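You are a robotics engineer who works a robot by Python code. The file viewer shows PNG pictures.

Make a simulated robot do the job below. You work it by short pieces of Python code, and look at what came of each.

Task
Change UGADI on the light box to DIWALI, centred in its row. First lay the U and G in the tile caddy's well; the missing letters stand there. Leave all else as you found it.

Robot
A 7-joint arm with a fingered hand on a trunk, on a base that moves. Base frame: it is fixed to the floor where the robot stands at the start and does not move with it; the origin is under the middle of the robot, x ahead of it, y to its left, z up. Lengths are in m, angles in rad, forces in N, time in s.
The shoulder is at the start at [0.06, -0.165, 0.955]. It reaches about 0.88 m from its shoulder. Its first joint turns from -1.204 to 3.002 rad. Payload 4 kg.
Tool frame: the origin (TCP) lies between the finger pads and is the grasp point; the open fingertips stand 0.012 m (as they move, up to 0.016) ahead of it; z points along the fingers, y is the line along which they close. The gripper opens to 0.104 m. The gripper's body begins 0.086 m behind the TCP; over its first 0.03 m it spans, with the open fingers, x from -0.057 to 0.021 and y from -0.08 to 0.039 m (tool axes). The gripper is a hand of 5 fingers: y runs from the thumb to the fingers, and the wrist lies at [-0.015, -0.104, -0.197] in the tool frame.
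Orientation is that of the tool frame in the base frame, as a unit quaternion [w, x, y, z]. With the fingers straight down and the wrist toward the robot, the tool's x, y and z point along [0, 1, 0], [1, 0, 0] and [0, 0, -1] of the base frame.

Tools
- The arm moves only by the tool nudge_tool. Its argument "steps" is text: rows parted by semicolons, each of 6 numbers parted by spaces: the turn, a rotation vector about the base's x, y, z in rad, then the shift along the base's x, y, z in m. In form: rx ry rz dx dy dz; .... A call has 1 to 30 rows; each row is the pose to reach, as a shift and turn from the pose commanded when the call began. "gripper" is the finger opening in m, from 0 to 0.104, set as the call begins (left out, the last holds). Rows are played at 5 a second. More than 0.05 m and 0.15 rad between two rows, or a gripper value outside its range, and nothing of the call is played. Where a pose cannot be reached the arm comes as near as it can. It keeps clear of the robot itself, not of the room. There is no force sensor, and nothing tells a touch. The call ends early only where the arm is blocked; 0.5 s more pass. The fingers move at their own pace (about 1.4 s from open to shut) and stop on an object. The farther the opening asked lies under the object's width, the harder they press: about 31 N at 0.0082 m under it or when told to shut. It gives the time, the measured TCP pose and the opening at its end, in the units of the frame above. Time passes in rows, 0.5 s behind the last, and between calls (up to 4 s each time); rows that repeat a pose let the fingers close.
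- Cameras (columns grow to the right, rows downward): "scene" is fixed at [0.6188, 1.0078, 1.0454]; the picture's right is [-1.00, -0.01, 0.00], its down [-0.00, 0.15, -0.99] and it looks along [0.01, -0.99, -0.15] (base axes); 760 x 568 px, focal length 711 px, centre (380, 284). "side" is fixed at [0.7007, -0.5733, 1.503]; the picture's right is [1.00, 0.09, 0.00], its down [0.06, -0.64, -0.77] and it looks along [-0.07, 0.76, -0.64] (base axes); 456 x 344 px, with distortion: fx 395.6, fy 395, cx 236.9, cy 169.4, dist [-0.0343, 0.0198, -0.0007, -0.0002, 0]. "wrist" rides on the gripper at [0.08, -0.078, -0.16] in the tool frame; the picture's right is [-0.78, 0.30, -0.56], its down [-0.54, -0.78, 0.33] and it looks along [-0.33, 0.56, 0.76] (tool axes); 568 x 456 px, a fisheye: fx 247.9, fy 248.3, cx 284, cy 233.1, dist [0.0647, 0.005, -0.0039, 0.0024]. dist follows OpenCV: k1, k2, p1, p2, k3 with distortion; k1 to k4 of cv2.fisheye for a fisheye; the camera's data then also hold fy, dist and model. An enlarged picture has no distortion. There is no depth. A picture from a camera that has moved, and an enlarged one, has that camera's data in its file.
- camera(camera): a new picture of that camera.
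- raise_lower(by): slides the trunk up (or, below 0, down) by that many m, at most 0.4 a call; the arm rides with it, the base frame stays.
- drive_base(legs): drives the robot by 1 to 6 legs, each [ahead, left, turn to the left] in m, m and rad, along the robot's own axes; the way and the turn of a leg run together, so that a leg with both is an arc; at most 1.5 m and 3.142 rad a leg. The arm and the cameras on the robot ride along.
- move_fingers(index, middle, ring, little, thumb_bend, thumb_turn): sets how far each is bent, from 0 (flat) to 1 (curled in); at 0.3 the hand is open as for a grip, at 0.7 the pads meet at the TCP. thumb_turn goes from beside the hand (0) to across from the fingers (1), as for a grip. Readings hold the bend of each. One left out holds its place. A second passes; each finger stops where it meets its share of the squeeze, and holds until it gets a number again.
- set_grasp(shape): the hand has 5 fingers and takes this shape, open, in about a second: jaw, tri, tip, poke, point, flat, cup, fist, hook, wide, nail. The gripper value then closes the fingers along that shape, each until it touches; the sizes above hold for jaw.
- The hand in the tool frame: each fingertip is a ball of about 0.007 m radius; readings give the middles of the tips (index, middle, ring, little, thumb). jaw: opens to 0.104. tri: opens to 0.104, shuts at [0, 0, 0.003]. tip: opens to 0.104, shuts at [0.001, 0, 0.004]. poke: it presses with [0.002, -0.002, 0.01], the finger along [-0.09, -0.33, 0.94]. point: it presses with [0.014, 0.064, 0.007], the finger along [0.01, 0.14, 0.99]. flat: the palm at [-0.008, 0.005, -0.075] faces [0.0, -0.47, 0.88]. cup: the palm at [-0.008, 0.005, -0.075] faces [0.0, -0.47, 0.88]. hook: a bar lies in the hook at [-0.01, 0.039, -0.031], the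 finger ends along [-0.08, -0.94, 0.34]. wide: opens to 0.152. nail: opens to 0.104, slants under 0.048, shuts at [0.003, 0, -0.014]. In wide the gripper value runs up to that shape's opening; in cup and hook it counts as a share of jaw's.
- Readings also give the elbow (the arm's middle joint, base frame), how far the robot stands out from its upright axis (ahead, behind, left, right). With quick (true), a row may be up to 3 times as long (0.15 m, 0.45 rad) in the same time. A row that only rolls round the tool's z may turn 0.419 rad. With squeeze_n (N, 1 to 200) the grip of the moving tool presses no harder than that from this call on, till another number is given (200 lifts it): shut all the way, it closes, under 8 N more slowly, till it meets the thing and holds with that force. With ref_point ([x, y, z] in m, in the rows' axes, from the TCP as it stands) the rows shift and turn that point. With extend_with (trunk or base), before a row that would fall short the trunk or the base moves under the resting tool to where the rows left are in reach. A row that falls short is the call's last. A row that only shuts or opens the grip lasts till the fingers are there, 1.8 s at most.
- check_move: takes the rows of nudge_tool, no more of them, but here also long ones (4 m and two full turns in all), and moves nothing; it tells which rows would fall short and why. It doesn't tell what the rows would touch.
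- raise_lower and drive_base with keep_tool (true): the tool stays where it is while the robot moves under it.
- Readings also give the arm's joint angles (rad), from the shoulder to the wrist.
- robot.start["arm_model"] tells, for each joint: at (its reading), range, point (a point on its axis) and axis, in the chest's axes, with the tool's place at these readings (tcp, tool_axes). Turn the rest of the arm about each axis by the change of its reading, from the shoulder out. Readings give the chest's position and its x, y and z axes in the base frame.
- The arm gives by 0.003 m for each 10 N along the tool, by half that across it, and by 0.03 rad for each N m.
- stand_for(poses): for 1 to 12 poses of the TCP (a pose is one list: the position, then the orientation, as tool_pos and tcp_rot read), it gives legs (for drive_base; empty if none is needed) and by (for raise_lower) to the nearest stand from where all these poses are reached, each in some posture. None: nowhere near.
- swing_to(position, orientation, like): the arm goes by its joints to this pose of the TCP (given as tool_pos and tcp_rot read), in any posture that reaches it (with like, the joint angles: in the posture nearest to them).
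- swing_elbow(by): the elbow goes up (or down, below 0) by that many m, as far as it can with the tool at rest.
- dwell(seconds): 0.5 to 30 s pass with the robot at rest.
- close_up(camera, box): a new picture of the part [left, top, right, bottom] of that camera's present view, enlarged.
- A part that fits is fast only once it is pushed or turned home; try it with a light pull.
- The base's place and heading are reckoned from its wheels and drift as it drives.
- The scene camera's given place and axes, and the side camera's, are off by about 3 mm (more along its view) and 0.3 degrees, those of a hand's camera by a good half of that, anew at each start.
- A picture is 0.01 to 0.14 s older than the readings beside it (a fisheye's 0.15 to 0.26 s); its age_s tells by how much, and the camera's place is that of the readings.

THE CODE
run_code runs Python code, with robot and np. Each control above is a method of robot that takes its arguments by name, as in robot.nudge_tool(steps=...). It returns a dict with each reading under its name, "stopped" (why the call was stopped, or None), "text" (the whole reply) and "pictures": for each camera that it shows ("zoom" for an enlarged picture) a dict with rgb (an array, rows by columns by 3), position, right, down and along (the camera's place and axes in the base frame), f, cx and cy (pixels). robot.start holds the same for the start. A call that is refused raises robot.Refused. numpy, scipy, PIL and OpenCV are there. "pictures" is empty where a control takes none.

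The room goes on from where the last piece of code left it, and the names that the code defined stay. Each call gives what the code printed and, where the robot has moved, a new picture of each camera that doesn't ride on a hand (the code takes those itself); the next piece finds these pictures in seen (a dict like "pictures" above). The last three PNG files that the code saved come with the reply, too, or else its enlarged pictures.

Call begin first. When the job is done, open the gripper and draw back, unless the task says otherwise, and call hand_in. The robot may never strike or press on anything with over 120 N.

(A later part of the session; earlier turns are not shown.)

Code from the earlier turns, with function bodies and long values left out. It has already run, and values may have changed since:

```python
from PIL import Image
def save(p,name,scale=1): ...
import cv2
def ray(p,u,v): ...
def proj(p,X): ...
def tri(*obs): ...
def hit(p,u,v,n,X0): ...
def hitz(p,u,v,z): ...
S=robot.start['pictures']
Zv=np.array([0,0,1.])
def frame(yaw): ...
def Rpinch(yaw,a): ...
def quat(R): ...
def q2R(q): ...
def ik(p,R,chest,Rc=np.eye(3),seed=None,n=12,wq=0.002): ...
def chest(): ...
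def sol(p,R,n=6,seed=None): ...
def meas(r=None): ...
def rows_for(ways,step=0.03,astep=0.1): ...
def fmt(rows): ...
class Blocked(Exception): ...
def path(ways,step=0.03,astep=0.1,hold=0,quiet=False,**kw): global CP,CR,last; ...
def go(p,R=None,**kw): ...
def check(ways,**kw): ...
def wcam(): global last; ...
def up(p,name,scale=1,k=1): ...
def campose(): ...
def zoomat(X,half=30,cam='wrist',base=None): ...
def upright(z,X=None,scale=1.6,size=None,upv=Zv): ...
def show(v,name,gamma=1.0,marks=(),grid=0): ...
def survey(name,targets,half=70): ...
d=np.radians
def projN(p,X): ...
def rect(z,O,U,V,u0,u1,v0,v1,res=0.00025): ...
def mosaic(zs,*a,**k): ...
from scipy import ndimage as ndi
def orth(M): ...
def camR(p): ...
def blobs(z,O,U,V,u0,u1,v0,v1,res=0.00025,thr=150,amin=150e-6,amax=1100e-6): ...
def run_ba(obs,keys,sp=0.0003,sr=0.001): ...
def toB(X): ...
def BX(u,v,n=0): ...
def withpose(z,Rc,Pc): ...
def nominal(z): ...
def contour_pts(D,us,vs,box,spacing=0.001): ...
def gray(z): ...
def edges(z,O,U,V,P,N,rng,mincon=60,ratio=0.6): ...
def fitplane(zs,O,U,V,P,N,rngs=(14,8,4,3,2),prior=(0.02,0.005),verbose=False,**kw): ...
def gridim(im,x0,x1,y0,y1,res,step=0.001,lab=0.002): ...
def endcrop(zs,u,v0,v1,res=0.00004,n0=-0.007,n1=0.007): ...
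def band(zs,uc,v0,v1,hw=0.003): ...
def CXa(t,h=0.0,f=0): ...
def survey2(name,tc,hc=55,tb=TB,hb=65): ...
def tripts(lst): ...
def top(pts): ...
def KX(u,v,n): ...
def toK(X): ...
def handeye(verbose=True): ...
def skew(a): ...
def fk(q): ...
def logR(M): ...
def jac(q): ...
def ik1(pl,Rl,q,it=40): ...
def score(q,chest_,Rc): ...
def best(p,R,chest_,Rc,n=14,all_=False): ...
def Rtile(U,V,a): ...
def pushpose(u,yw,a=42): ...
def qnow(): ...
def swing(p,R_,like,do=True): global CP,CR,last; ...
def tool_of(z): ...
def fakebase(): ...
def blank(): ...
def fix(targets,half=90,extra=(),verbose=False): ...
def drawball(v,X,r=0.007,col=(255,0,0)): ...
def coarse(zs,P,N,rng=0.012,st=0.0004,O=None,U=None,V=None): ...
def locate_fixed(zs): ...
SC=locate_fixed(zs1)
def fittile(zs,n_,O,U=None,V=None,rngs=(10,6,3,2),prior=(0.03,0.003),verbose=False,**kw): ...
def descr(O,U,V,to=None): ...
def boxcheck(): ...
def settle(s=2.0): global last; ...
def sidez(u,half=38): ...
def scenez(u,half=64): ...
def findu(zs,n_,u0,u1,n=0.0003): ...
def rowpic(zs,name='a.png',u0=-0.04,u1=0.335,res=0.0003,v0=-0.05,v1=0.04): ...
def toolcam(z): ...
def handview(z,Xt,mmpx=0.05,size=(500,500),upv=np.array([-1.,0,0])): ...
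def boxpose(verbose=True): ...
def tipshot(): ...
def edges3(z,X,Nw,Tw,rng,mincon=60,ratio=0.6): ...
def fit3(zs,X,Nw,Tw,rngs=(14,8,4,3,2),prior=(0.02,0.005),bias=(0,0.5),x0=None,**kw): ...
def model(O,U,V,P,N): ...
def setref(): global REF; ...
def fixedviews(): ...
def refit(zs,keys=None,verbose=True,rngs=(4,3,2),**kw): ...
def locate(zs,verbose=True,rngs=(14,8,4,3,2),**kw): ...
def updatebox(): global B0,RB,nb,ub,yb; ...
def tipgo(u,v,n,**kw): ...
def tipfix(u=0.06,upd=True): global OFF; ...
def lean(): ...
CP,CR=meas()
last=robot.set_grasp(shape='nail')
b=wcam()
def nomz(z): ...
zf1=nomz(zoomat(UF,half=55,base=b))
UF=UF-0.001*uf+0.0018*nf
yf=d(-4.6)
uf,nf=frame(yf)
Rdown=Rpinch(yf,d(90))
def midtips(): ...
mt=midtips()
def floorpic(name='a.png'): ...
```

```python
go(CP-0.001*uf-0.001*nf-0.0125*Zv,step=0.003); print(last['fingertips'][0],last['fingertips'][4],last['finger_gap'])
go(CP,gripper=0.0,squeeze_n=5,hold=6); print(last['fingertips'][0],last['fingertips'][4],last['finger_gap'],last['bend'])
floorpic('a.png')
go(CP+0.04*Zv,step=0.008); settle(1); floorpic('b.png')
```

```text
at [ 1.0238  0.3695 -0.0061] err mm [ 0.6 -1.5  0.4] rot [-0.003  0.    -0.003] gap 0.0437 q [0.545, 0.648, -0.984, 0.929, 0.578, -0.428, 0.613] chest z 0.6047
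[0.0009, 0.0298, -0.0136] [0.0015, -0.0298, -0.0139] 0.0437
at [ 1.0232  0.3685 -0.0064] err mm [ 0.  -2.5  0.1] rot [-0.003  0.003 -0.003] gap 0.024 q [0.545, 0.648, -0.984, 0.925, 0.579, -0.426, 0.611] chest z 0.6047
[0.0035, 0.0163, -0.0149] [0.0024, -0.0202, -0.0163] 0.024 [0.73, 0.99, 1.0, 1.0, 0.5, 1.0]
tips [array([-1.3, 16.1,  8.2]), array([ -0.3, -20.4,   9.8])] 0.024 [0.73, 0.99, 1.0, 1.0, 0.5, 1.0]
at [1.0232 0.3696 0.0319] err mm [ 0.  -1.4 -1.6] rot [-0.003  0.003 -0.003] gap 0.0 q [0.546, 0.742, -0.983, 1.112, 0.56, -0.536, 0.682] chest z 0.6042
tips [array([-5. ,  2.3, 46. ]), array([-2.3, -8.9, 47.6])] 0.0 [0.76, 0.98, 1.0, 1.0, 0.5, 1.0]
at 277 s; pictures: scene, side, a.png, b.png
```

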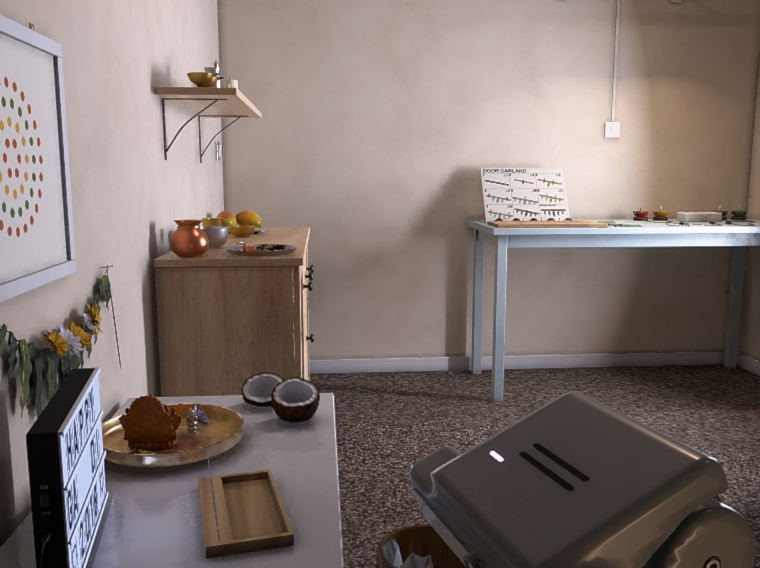

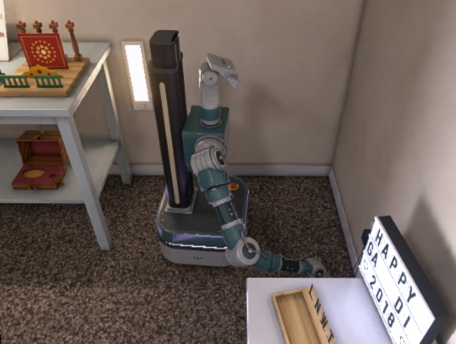

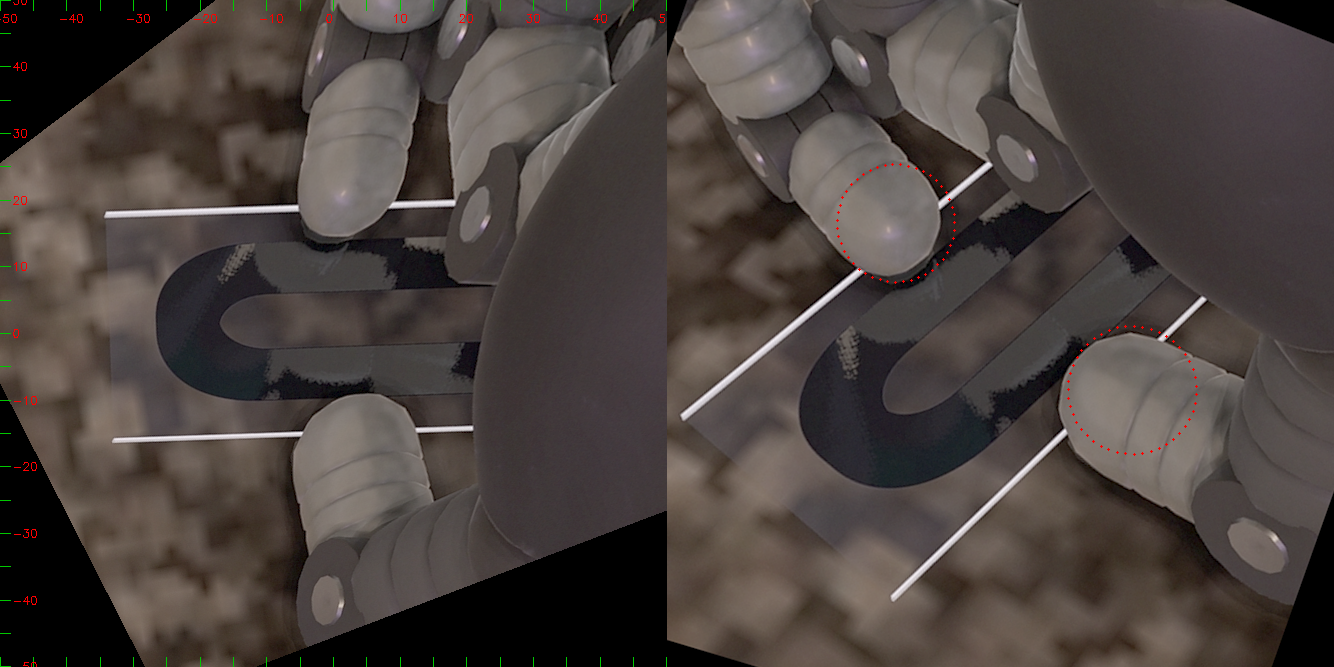

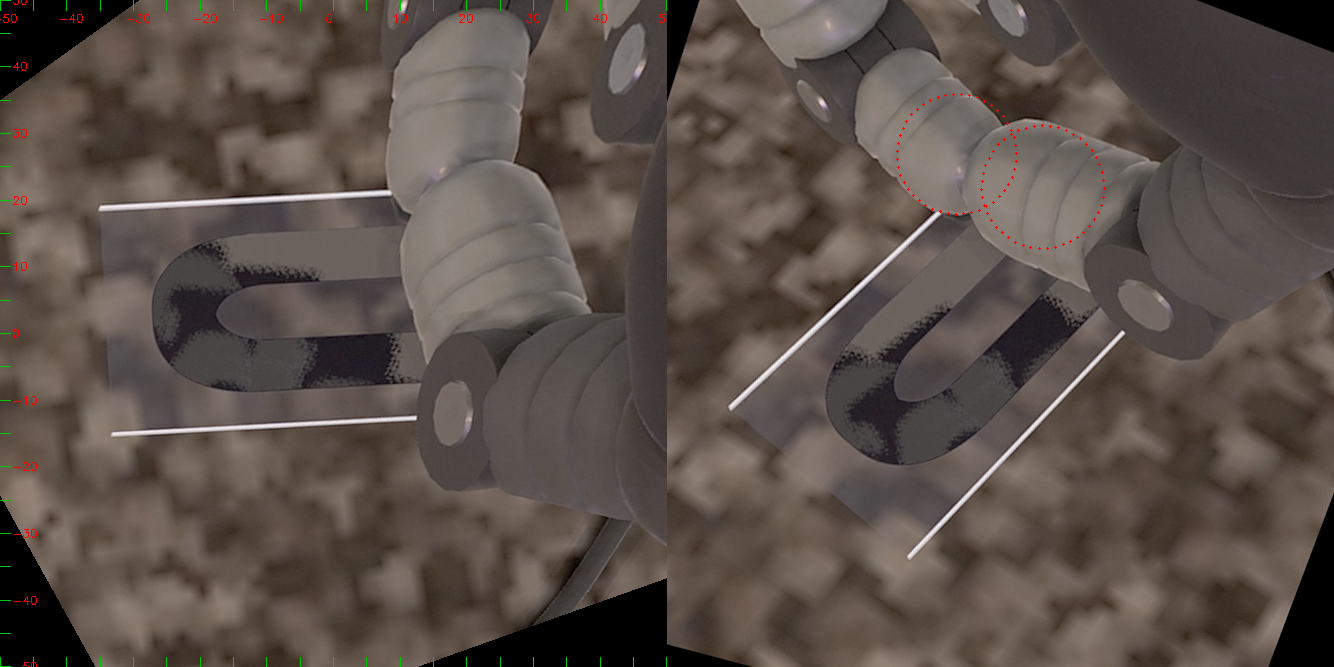

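```python
UF=UF-0.0012*uf+0.0035*nf; yf+=d(2.9); uf,nf=frame(yf); Rdown=Rpinch(yf,d(90))
go(CP,gripper=0.045,hold=6,quiet=True); settle(2); mt=midtips(); print(last['fingertips'],last['finger_gap'])
go(UF-Rdown@[mt[0],mt[1],0]+0.006*Zv-0.001*uf-0.001*nf,Rdown,step=0.01,quiet=True); settle(); floorpic('a.png')
f0=np.array(last['fingertips'])[[0,4]]
go(CP-0.0115*Zv,step=0.003,quiet=True)
for i in range(5):
    go(CP-0.0015*Zv,quiet=True); f1=np.array(last['fingertips'])[[0,4]]
    print(round(CP[2],4),last['tool_pos'][2],f1.tolist(),last['finger_gap'])
    if np.abs(f1-f0).max()>0.0008: break
floorpic('b.png')
```

```text
[[0.0008, 0.0305, -0.0142], [-0.0083, -0.0034, -0.0475], [-0.0249, -0.0063, -0.0549], [-0.0359, -0.0087, -0.0617], [0.0009, -0.0302, -0.0153]] 0.0447
tips [array([ 1. , 29.9, 20. ]), array([  0.7, -30.8,  21.2])] 0.0447 [0.62, 0.93, 0.95, 0.96, 0.4, 1.0]
-0.007 -0.0077 [[0.0019, 0.0293, -0.0139], [0.0009, -0.0302, -0.0153]] 0.044
tips [array([-0.4, 27.8,  7.3]), array([  0.5, -31.7,   8.6])] 0.044 [0.62, 0.93, 0.95, 0.96, 0.4, 1.0]
at 286 s; pictures: scene, side, a.png, b.png
```

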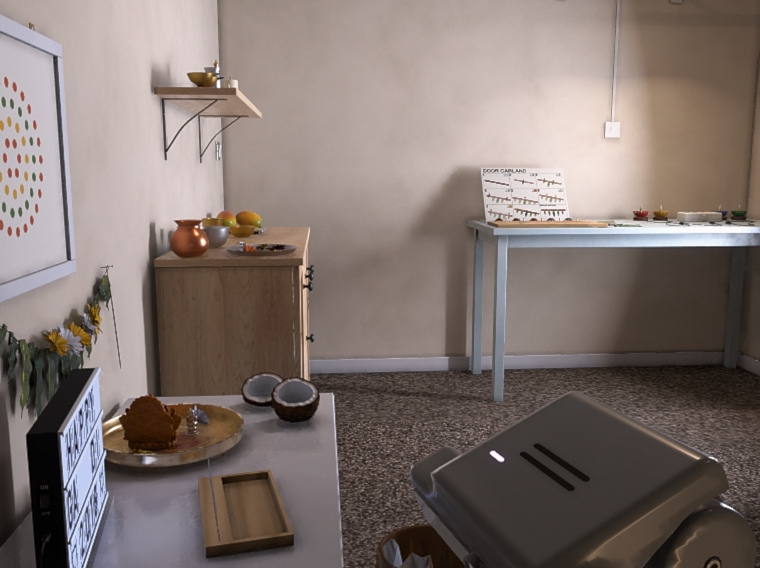

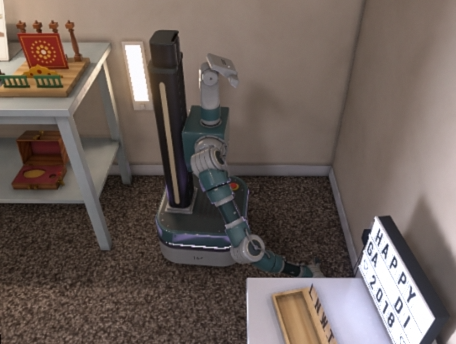

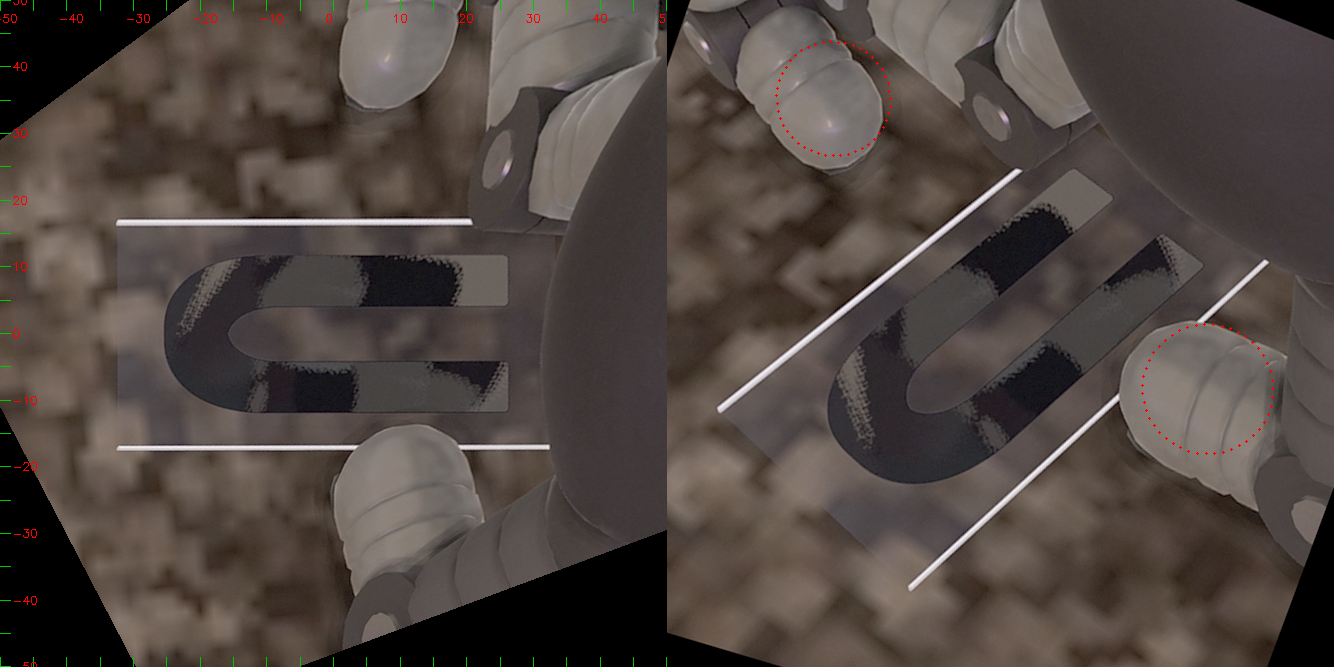

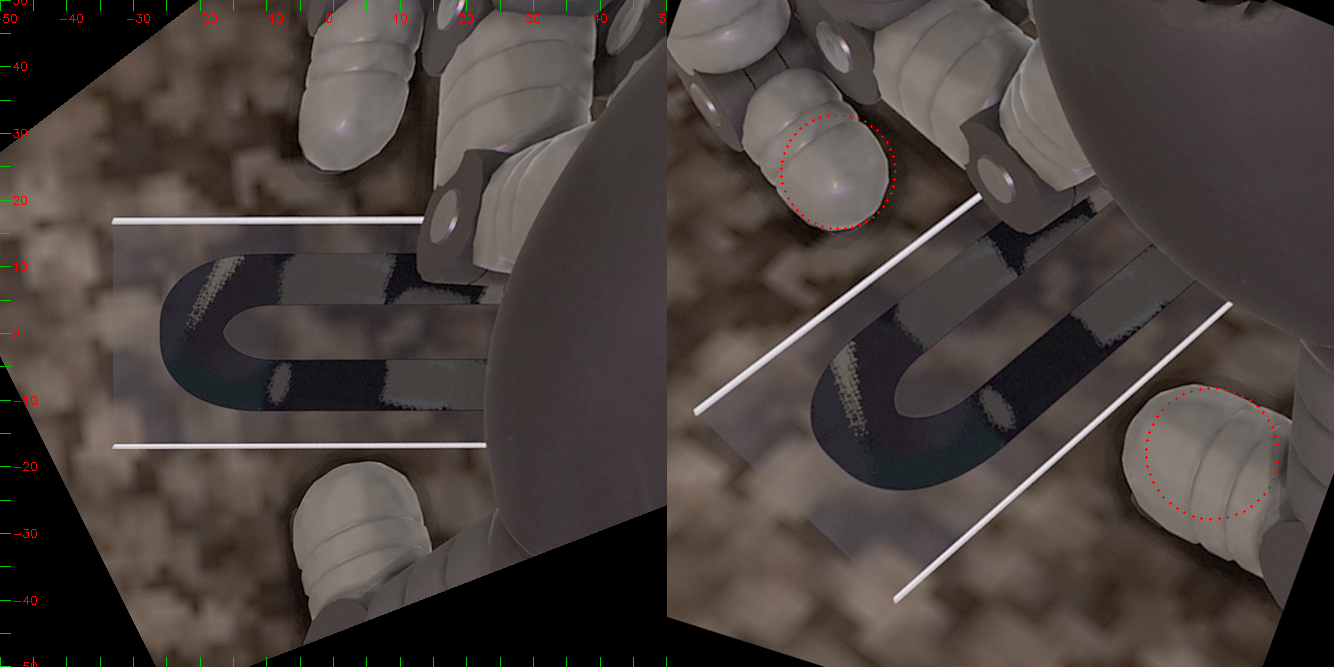

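```python
go(CP+0.0012*nf-0.003*Zv,step=0.002); print(last['fingertips'][0],last['fingertips'][4],last['finger_gap'])
go(CP,gripper=0.0,squeeze_n=5,hold=8); print(last['fingertips'][0],last['fingertips'][4],last['finger_gap'],last['bend'])
floorpic('a.png')
go(CP+0.04*Zv,step=0.008); settle(1); floorpic('b.png')
```

```text
at [ 1.0269  0.3715 -0.0077] err mm [-0.9 -0.7  2.3] rot [ 0.001 -0.001 -0.004] gap 0.0447 q [0.583, 0.649, -1.054, 0.888, 0.693, -0.377, 0.515] chest z 0.6044
[0.0019, 0.0293, -0.0139] [0.0009, -0.0311, -0.0146] 0.0447
at [ 1.0277  0.372  -0.0074] err mm [-0.1 -0.2  2.6] rot [ 0.003 -0.003 -0.004] gap 0.0303 q [0.585, 0.648, -1.054, 0.885, 0.695, -0.374, 0.513] chest z 0.6042
[0.0022, 0.0208, -0.0153] [0.0013, -0.0244, -0.0146] 0.0303 [0.71, 1.0, 1.0, 1.0, 0.5, 1.0]
tips [array([-1.4, 22.2,  8.8]), array([ -0.7, -23. ,   8. ])] 0.0303 [0.71, 1.0, 1.0, 1.0, 0.5, 1.0]
at [1.0279 0.3713 0.0299] err mm [ 0.1 -0.9 -0.1] rot [ 0.001 -0.001 -0.004] gap 0.0045 q [0.574, 0.731, -1.012, 1.063, 0.649, -0.485, 0.572] chest z 0.604
tips [array([-3.2,  6. , 45.3]), array([-0.9, -5.3, 47.5])] 0.0001 [0.77, 0.95, 0.97, 0.98, 0.5, 1.0]
at 291 s; pictures: scene, side, a.png, b.png
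```

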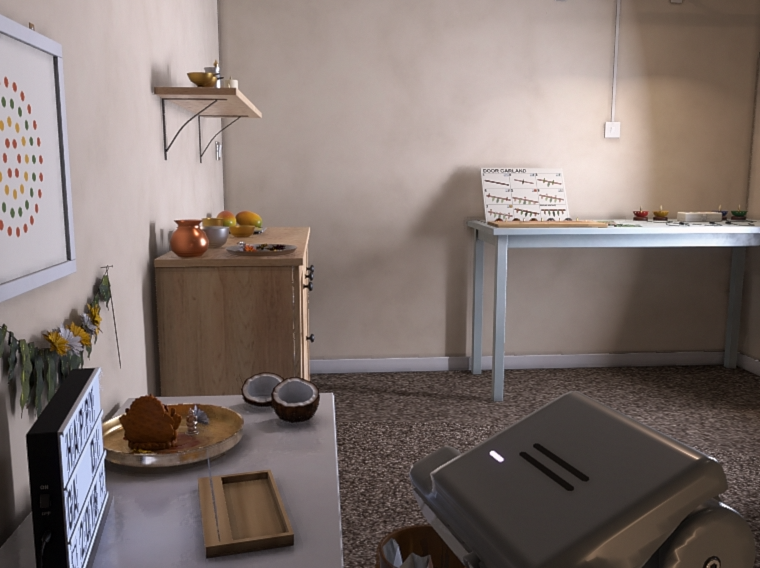

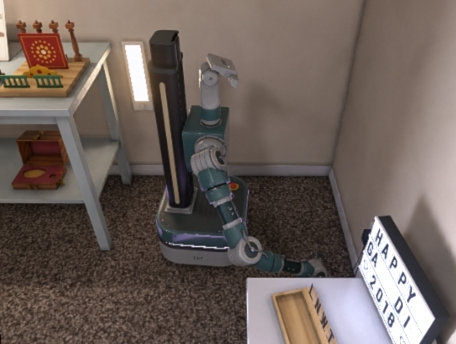

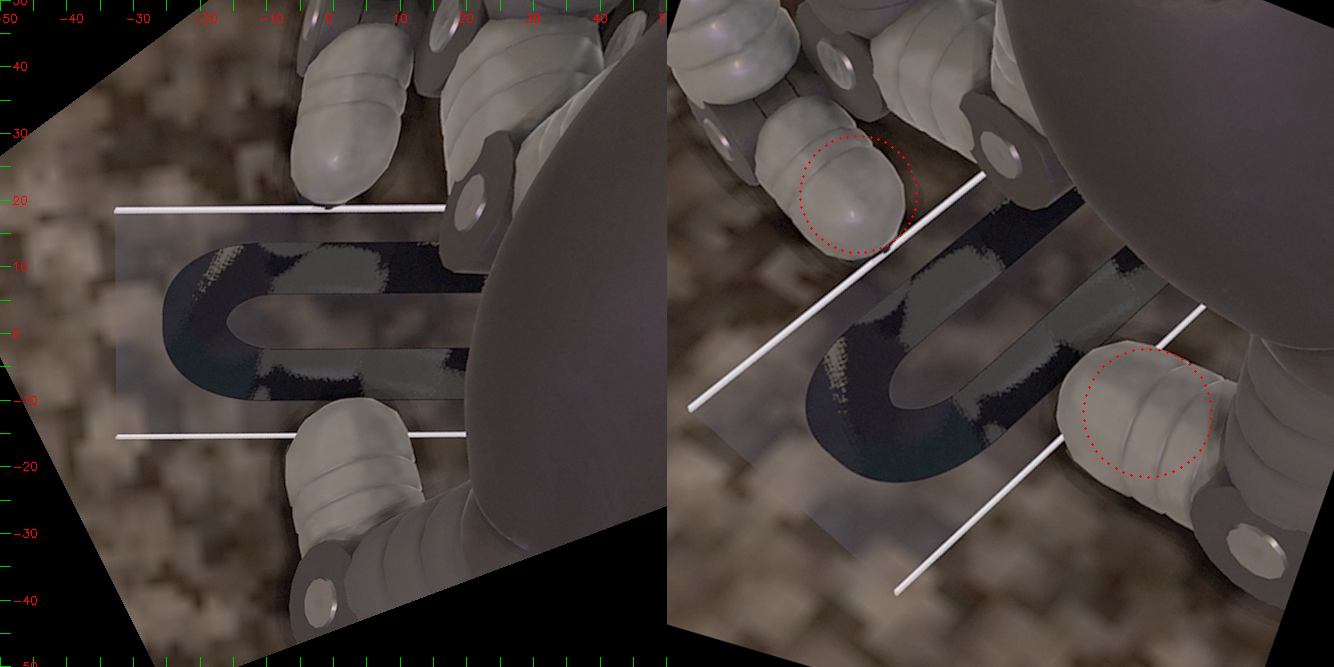

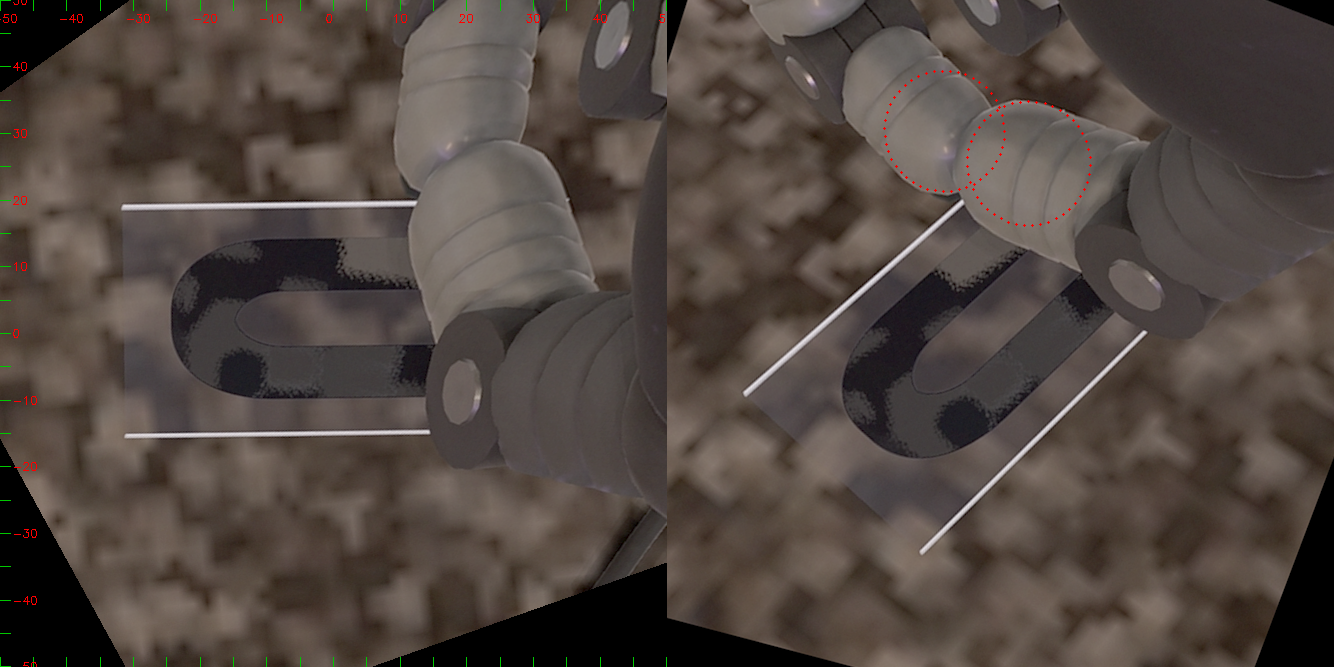

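```python
UF=UF+0.0015*uf+0.0022*nf; yf+=d(0.7); uf,nf=frame(yf); Rdown=Rpinch(yf,d(90))
def nailshot():
    pm,Rm=meas(); Xt=np.array([0,0,-0.008]); z=zoomat(pm+Rm@Xt,half=48,base=fakebase())
    v=handview(z,Xt,mmpx=0.11,size=(620,420),upv=np.array([0,0,-1.])); 
    print('z %.1f'%(pm[2]*1e3),'cmd %.1f'%(CP[2]*1e3),last['fingertips'][0],last['fingertips'][4],last['finger_gap'])
    return (255*(v['rgb']/255.)**0.6).astype(np.uint8)
def reopen(g=0.045):
    go(CP,gripper=g,hold=6,quiet=True); settle(1.5)
def over(h=0.004,dn=0.0):
    mt=midtips(); go(UF-Rdown@[mt[0],mt[1],0]+h*Zv-0.001*uf+dn*nf,Rdown,step=0.01,quiet=True)
reopen(); over()
go(np.r_[CP[:2],-0.0095],step=0.003,quiet=True)
go(CP,gripper=0.0,squeeze_n=12,hold=6,quiet=True); ims=[nailshot()]
for i in range(5):
    go(CP+0.0012*Zv,quiet=True); ims.append(nailshot())
Image.fromarray(np.vstack([np.hstack(ims[:3]),np.hstack(ims[3:])])).save('a.png')
```

```text
z -5.7 cmd -9.5 [0.0015, 0.0211, -0.0131] [0.0021, -0.0239, -0.0149] 0.0297
z -5.4 cmd -8.3 [0.0015, 0.0211, -0.0131] [0.0021, -0.0239, -0.0149] 0.0292
z -8.1 cmd -7.1 [0.0032, 0.0155, -0.0156] [0.002, -0.0213, -0.0158] 0.0254
z -6.5 cmd -5.9 [0.0056, 0.0059, -0.0169] [0.0035, -0.0097, -0.0177] 0.0091
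z -4.4 cmd -4.7 [0.0043, 0.003, -0.0142] [0.0012, -0.0067, -0.0153] 0.0002
z -2.2 cmd -3.5 [0.0043, 0.003, -0.0142] [0.0012, -0.0067, -0.0153] 0.0002
at 303 s; pictures: scene, side, a.png
```

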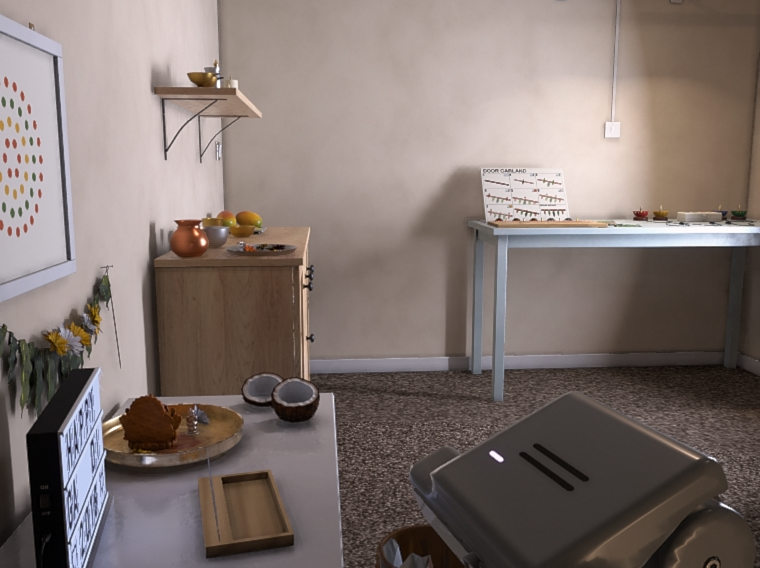

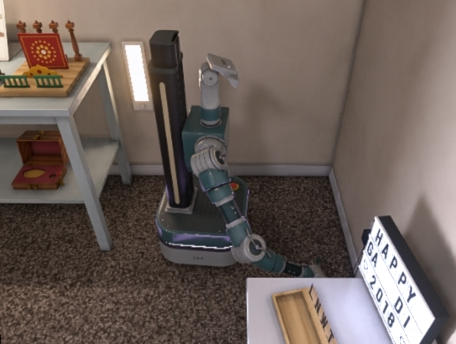

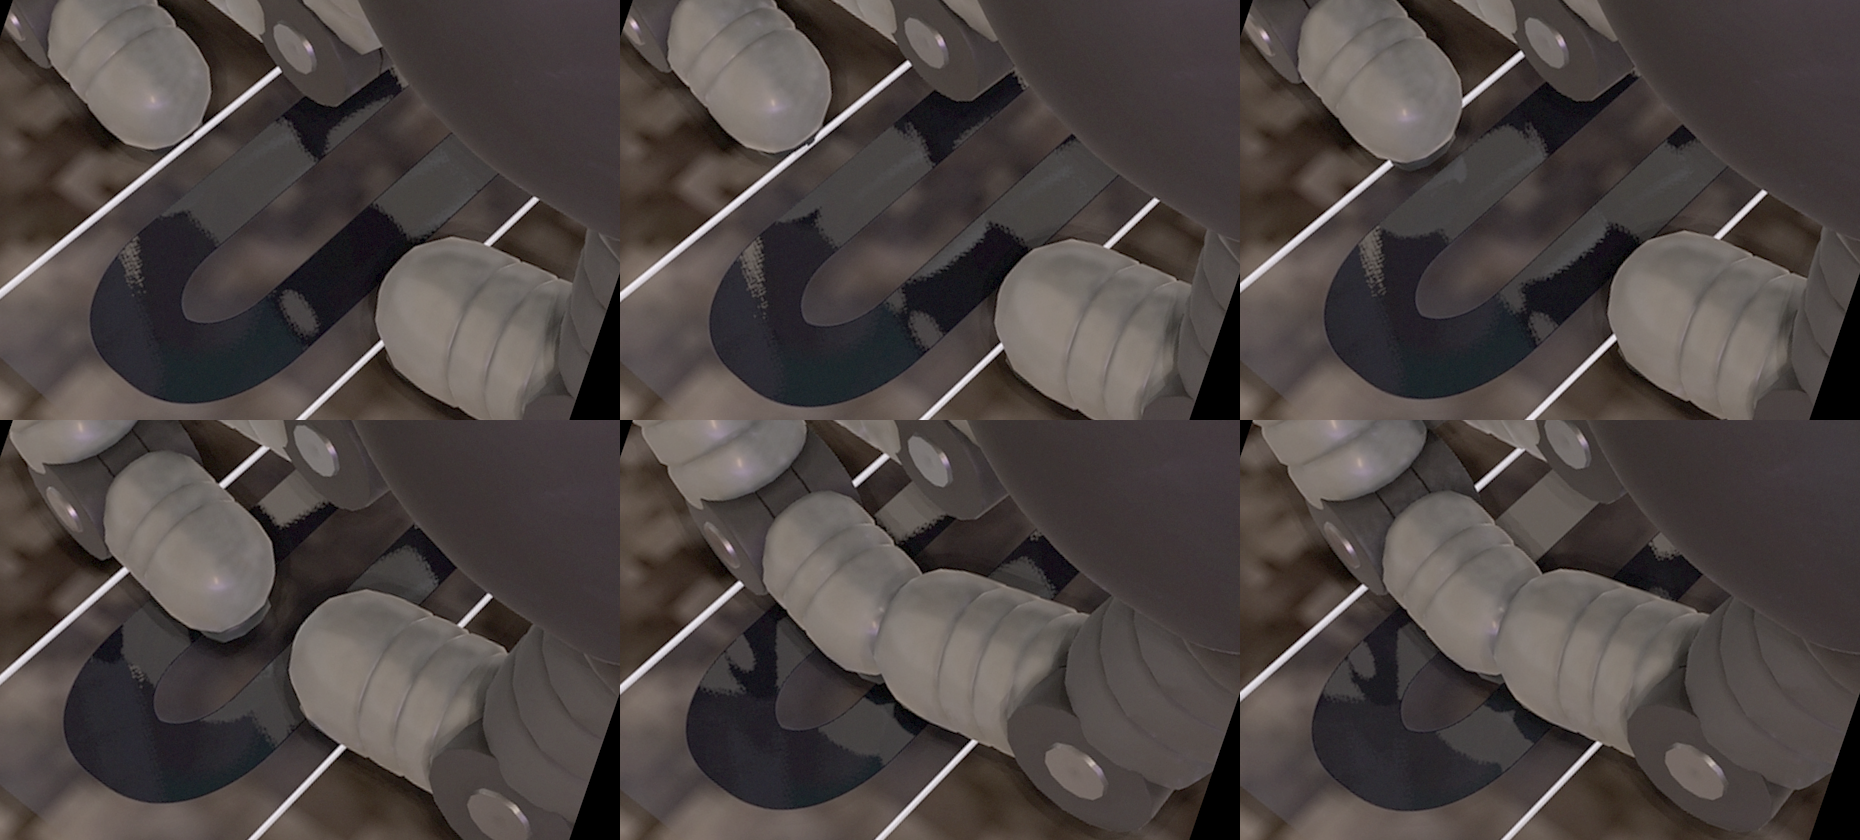

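```python
go(CP+0.035*Zv,step=0.008,quiet=True)
last=robot.set_grasp(shape='tip'); go(CP,gripper=0.028,hold=8,quiet=True); settle(3); print(last['fingertips'],last['finger_gap'],last['bend'])
over(0.028); settle(); floorpic('a.png')
Image.fromarray(nailshot()).save('b.png')
```

```text
[[-0.0004, 0.0204, 0.0036], [-0.008, -0.0039, -0.0469], [-0.0247, -0.007, -0.0551], [-0.037, -0.0082, -0.0613], [-0.0002, -0.022, 0.0031]] 0.0264 [0.58, 0.93, 0.95, 0.96, 0.59, 1.0]
tips [array([ 3.3, 23. , 26.1]), array([  3.2, -19.4,  26.7])] 0.0264 [0.58, 0.93, 0.95, 0.96, 0.59, 1.0]
z 28.5 cmd 28.0 [-0.0004, 0.0204, 0.0036] [-0.0002, -0.022, 0.0031] 0.0264
at 314 s; pictures: scene, side, a.png, b.png
```

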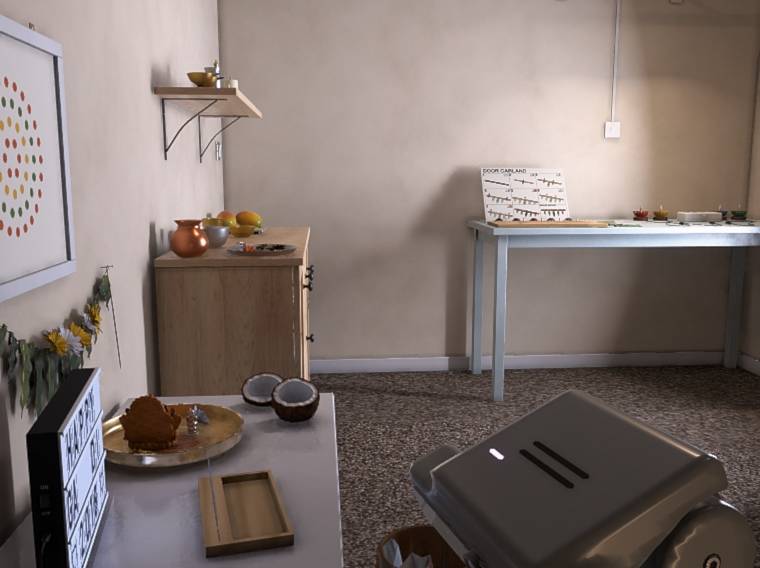

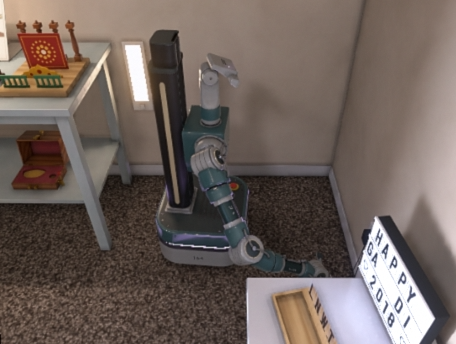

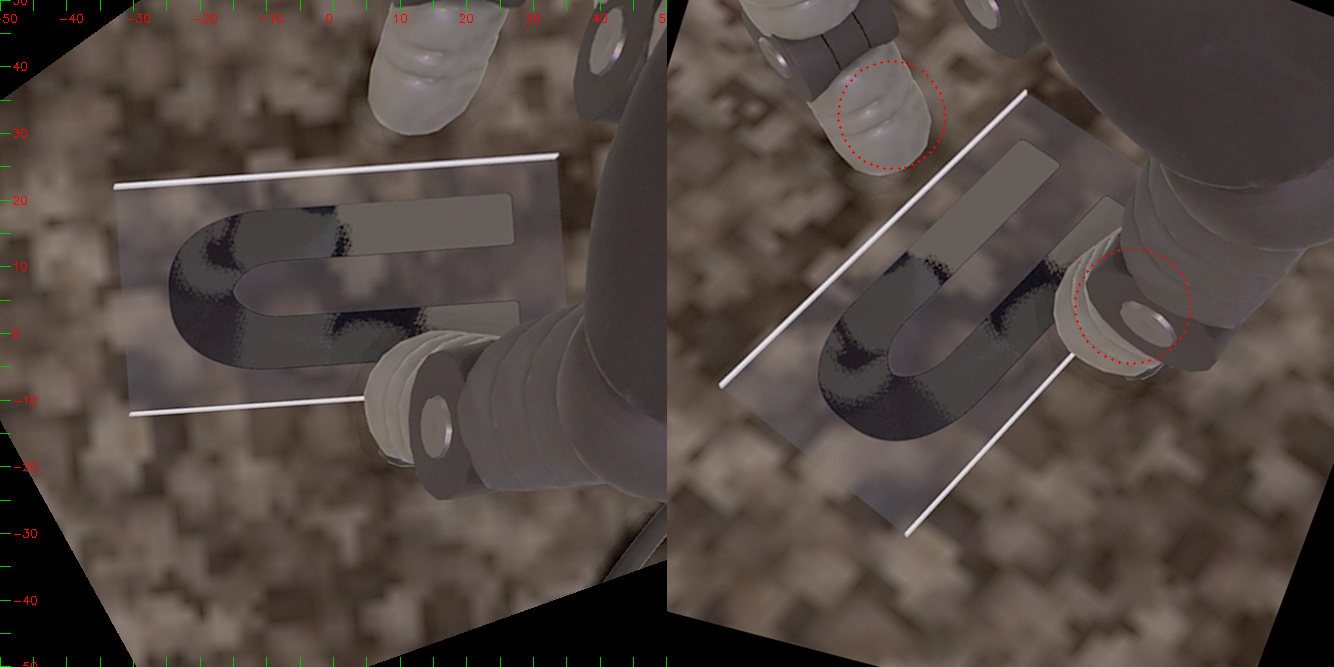

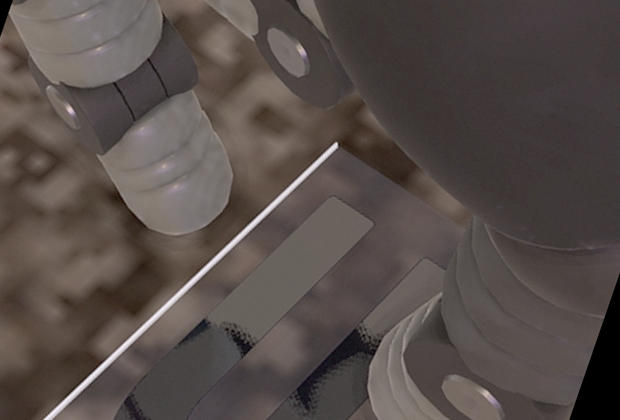

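```python
def findfloor():
    global UF,yf,uf,nf,Rdown
    z=nomz(zoomat(UF,half=60,base=fakebase())); res=0.0002
    im,ok,us,vs=rect(z,UF+0.0005*Zv,uf,nf,-0.06,0.06,-0.06,0.06,res=res)
    g=im.astype(float).min(2); m=(g>0.8*np.percentile(g,99.8))&ok
    lab,n=ndi.label(m,np.ones((3,3))); L=[]
    for i in range(1,n+1):
        yy,xx=np.nonzero(lab==i)
        if len(xx)<100: continue
        P=np.c_[us[xx],vs[yy]]; c=P.mean(0); _,sv,Vt=np.linalg.svd(P-c,full_matrices=False); t=Vt[0]*np.sign(Vt[0][0])
        s=(P-c)@t
        if np.ptp(s)>0.015 and sv[1]/np.sqrt(len(xx))<0.0006: L.append((np.ptp(s),c,t,c+t*s.min()))
    L=sorted(L,key=lambda l:-l[0])[:2]; t=L[0][2]; nn=np.array([-t[1],t[0]]); wdt=abs((L[0][1]-L[1][1])@nn)
    c=(L[0][3]+L[1][3])/2+0.033*t; print('tile at',(c*1e3).round(1),'turn %.1f width %.2f'%(np.degrees(np.arctan2(t[1],t[0])),wdt*1e3))
    UF=UF+c[0]*uf+c[1]*nf; yf+=np.arctan2(t[1],t[0]); uf,nf=frame(yf); Rdown=Rpinch(yf,d(90))
findfloor(); over(0.022,-0.0005); settle(); findfloor(); over(0.022,-0.0005)
go(np.r_[CP[:2],0.0095],step=0.003,quiet=True); ims=[nailshot()]
go(CP,gripper=0.0,squeeze_n=5,hold=6,quiet=True); ims.append(nailshot())
for dz in [0.0015,0.0015,0.003,0.008]:
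    go(CP+dz*Zv,quiet=True); ims.append(nailshot())
Image.fromarray(np.vstack([np.hstack(ims[:3]),np.hstack(ims[3:])])).save('a.png')
```

```text
tile at [1.4 7.2] turn 3.9 width 34.23
tile at [-2.6 -2.1] turn 0.0 width 33.98
z 10.8 cmd 9.5 [0.0, 0.0204, 0.0035] [-0.0002, -0.022, 0.0031] 0.0273
z 14.3 cmd 9.5 [0.0007, 0.0087, 0.0042] [-0.0004, -0.021, 0.0044] 0.0081
z 14.8 cmd 11.0 [0.0007, 0.0087, 0.0042] [-0.001, -0.0201, 0.0042] 0.0082
z 12.1 cmd 12.5 [0.002, 0.002, 0.0029] [0.0005, -0.0096, 0.0008] 0.0065
z 16.6 cmd 15.5 [0.0003, 0.005, 0.004] [-0.0002, -0.0073, 0.0028] 0.0
z 23.1 cmd 23.5 [0.0029, 0.0035, 0.0035] [0.0007, -0.0056, 0.0029] 0.0
at 324 s; pictures: scene, side, a.png
```

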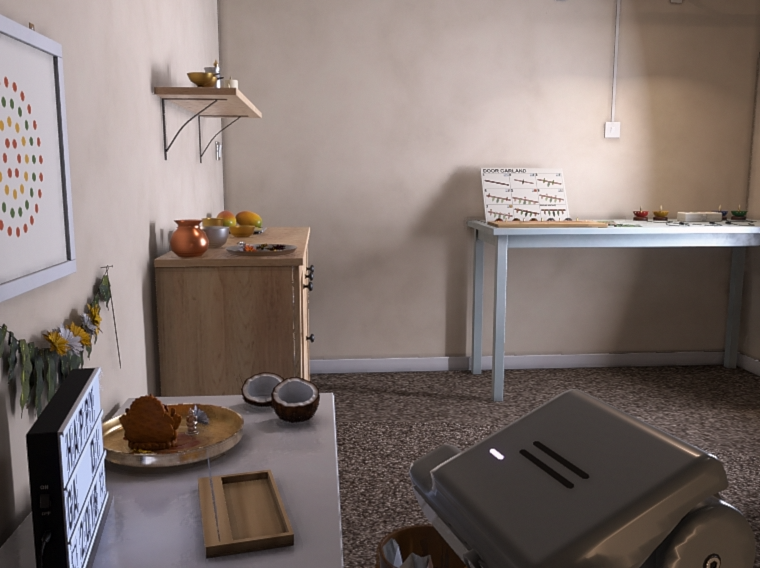

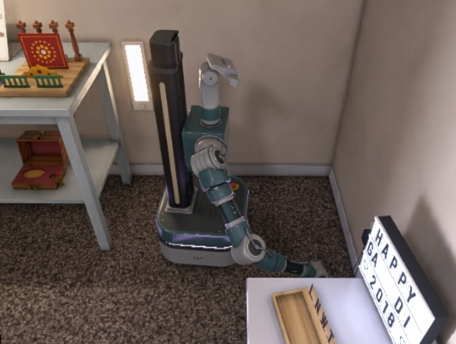

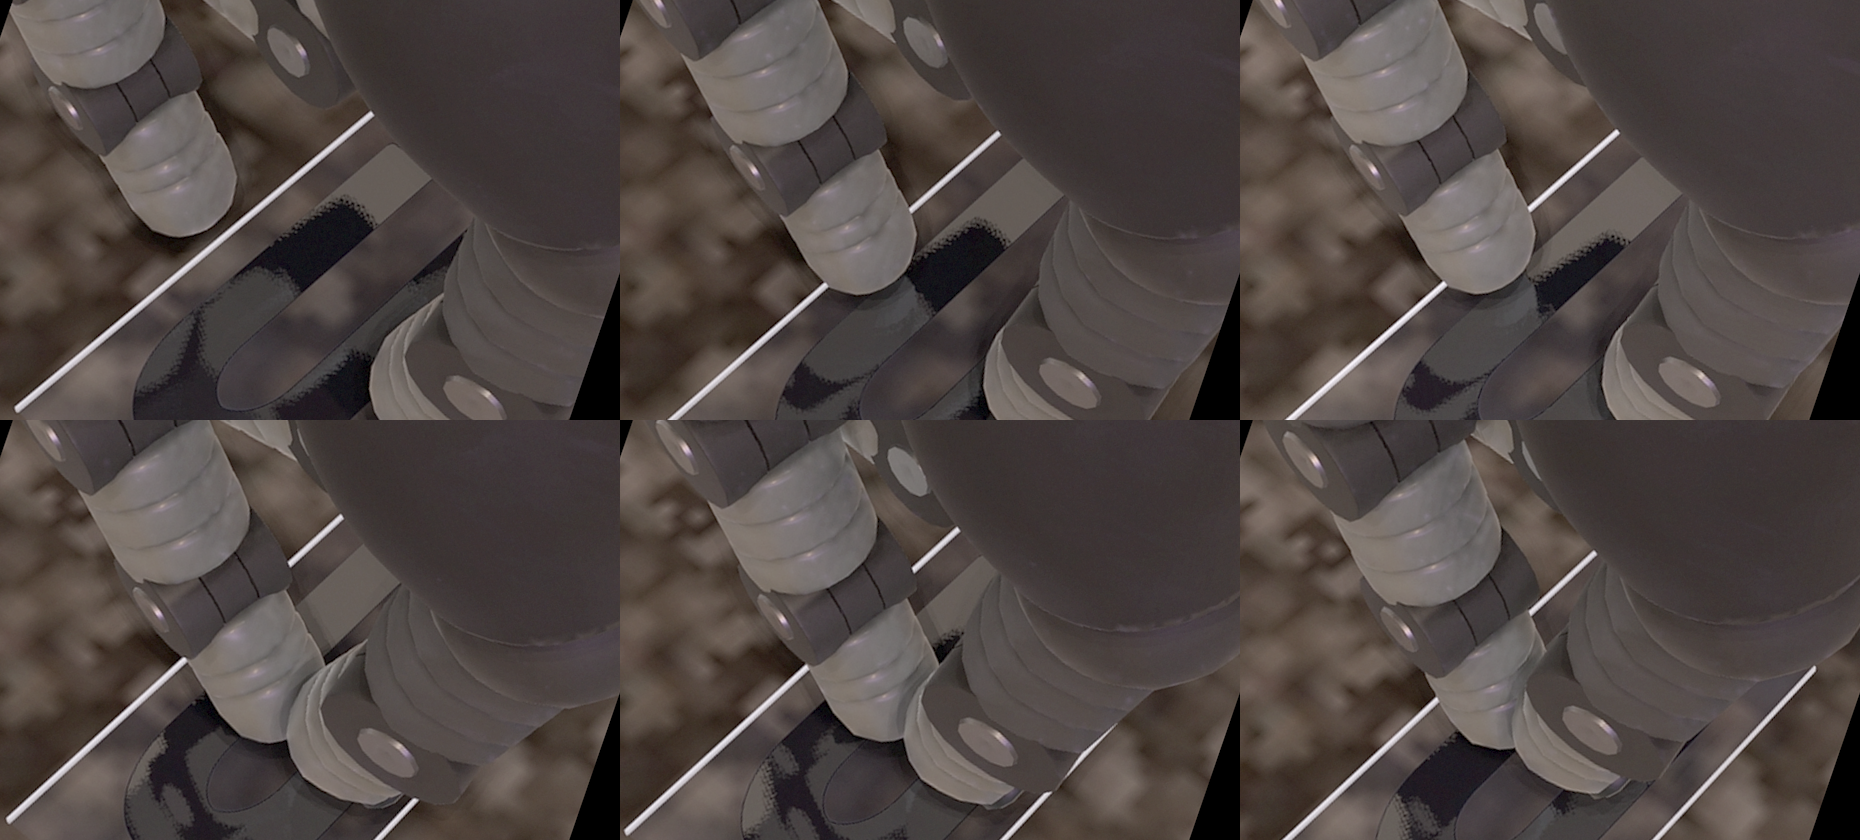

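```python
go(CP+0.03*Zv,step=0.01,quiet=True); go(CP,gripper=0.05,hold=4,quiet=True); settle(1); findfloor()
Rd0=Rpinch(d(-5),d(90))
path([([0.99,0.40,0.10],Rd0),([0.94,0.46,0.18],None),([0.93,0.50,0.33],None),([0.93,0.50,0.46],None)]); print(last['elbow'])
last=robot.raise_lower(by=0.38); CP,CR=meas(); print(last['tool_pos'],last['elbow'])
Rs=Rpinch(d(18),d(90))
print(check([([0.88,0.28,0.82],Rs)]).split('\n')[0])
go([0.88,0.28,0.82],Rs); print(last['elbow'])
```

```text
tile at [1.1 2.3] turn 3.1 width 34.01
at [0.9284 0.5007 0.4607] err mm [-1.6  0.7  0.7] rot [0.004 0.001 0.004] gap 0.0496 q [1.002, 0.948, -0.688, 2.218, 0.932, -1.77, 0.979] chest z 0.6034
[0.6834, 0.2498, 0.5046]
[0.9293, 0.4993, 0.839] [0.6829, 0.2503, 0.8873]
every row is in reach
at [0.8773 0.2785 0.8248] err mm [-2.7 -1.5  4.8] rot [-0.004 -0.009 -0.009] gap 0.0496 q [0.646, 1.827, -0.686, 1.957, 1.815, -0.824, -0.12] chest z 0.9824
[0.4665, 0.1885, 1.0537]
at 340 s; pictures: scene, side, 479_zoom.png
```

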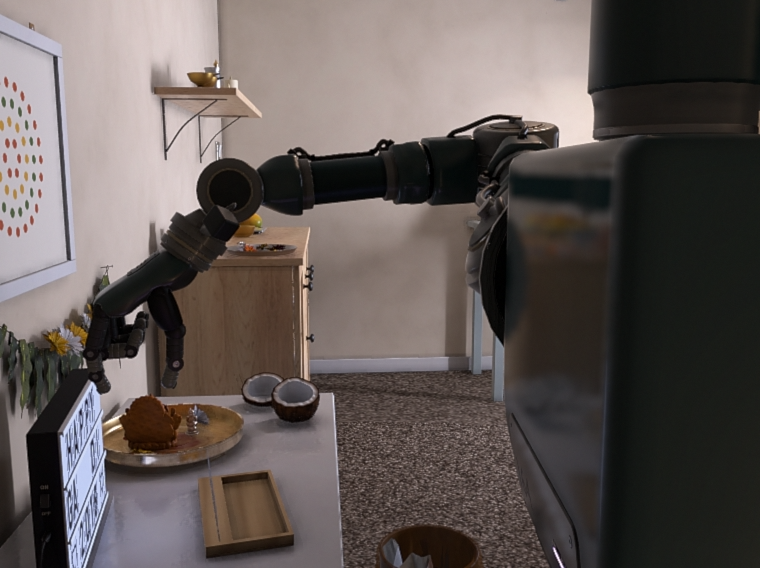

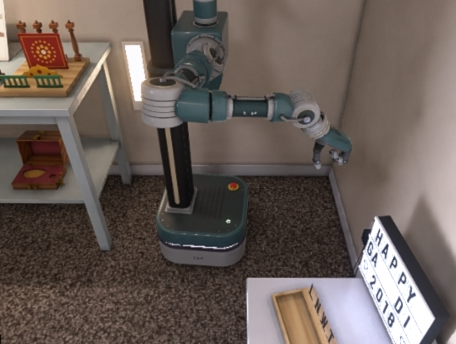

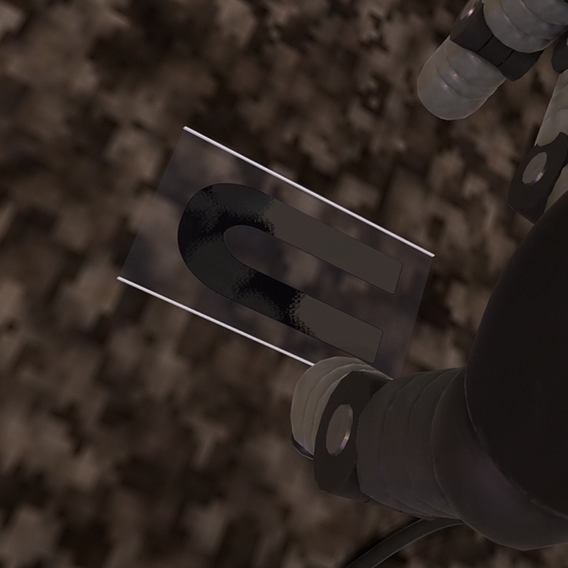

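```python
P=np.array([0.81,0.30,0.84]); xx=S['scene']['position']-P; xx/=np.linalg.norm(xx); yy=np.cross(xx,Zv); yy/=np.linalg.norm(yy); Rs=np.c_[xx,yy,np.cross(xx,yy)]
print(check([(P,Rs)]).split('\n')[0]); go(P,Rs); settle()
def profile(txt):
    pm,Rm=meas(); z=withpose(zoomat(pm-0.012*Rm[:,2],half=64,cam='scene'),*SC)
    im=mosaic([z],pm,-Rm[:,1],-Rm[:,2],-0.06,0.06,-0.02,0.04,res=0.00015)
    im=gridim((255*(im/255.)**0.6).astype(np.uint8),-0.06,0.06,-0.02,0.04,0.00015,0.005,0.01)
    for i in (0,4):
        f_=last['fingertips'][i]; cv2.drawMarker(im,(int((0.06-f_[1])/0.00015),int((0.04+f_[2])/0.00015)),(255,0,0),cv2.MARKER_CROSS,9,1)
    cv2.putText(im,txt,(300,50),0,0.6,(255,255,0),2); print(txt,last['fingertips'][0],last['fingertips'][4],last['finger_gap'],last['bend']); return im
ims=[]
last=robot.set_grasp(shape='nail')
for g in [0.075,0.062,0.054,0.045,0.030]:
    go(CP,gripper=g,hold=6,quiet=True); settle(3); ims.append(profile('nail %g'%g))
last=robot.set_grasp(shape='tip')
for g in [0.028,0.012,0.0]:
    go(CP,gripper=g,hold=6,quiet=True); settle(3); ims.append(profile('tip %g'%g))
Image.fromarray(np.vstack([np.hstack(ims[i:i+2]) for i in (0,2)])).save('a.png')
Image.fromarray(np.vstack([np.hstack(ims[i:i+2]) for i in (4,6)])).save('b.png')
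```

```text
every row is in reach
at [0.809  0.298  0.8436] err mm [-1.  -2.   3.6] rot [-0.005 -0.001 -0.002] gap 0.0496 q [0.829, 2.014, -0.93, 2.014, 2.262, -0.831, -0.305] chest z 0.9823
nail 0.075 [0.0001, 0.0452, 0.0044] [0.0006, -0.0447, 0.0031] 0.0745 [0.41, 0.93, 0.95, 0.96, 0.4, 1.0]
nail 0.062 [0.0004, 0.0378, -0.0037] [-0.0001, -0.0389, -0.0048] 0.0618 [0.49, 0.93, 0.95, 0.96, 0.38, 1.0]
nail 0.054 [0.0002, 0.035, -0.01] [0.0004, -0.0354, -0.0111] 0.0536 [0.55, 0.93, 0.95, 0.96, 0.38, 1.0]
nail 0.045 [0.0015, 0.0297, -0.0137] [0.0003, -0.0298, -0.0148] 0.0455 [0.61, 0.93, 0.95, 0.96, 0.4, 1.0]
nail 0.03 [0.0019, 0.0224, -0.0138] [0.0012, -0.0225, -0.0152] 0.0301 [0.7, 0.93, 0.95, 0.96, 0.5, 1.0]
tip 0.028 [0.0004, 0.021, 0.0039] [0.0, -0.0225, 0.003] 0.0304 [0.59, 0.93, 0.95, 0.96, 0.58, 1.0]
tip 0.012 [0.0006, 0.013, 0.0043] [-0.0008, -0.0137, 0.0026] 0.015 [0.65, 0.93, 0.95, 0.96, 0.65, 1.0]
tip 0 [0.0019, 0.0042, 0.0042] [0.0001, -0.006, 0.0036] 0.0002 [0.68, 0.99, 1.0, 1.0, 0.7, 1.0]
at 388 s; pictures: scene, side, a.png, b.png
```

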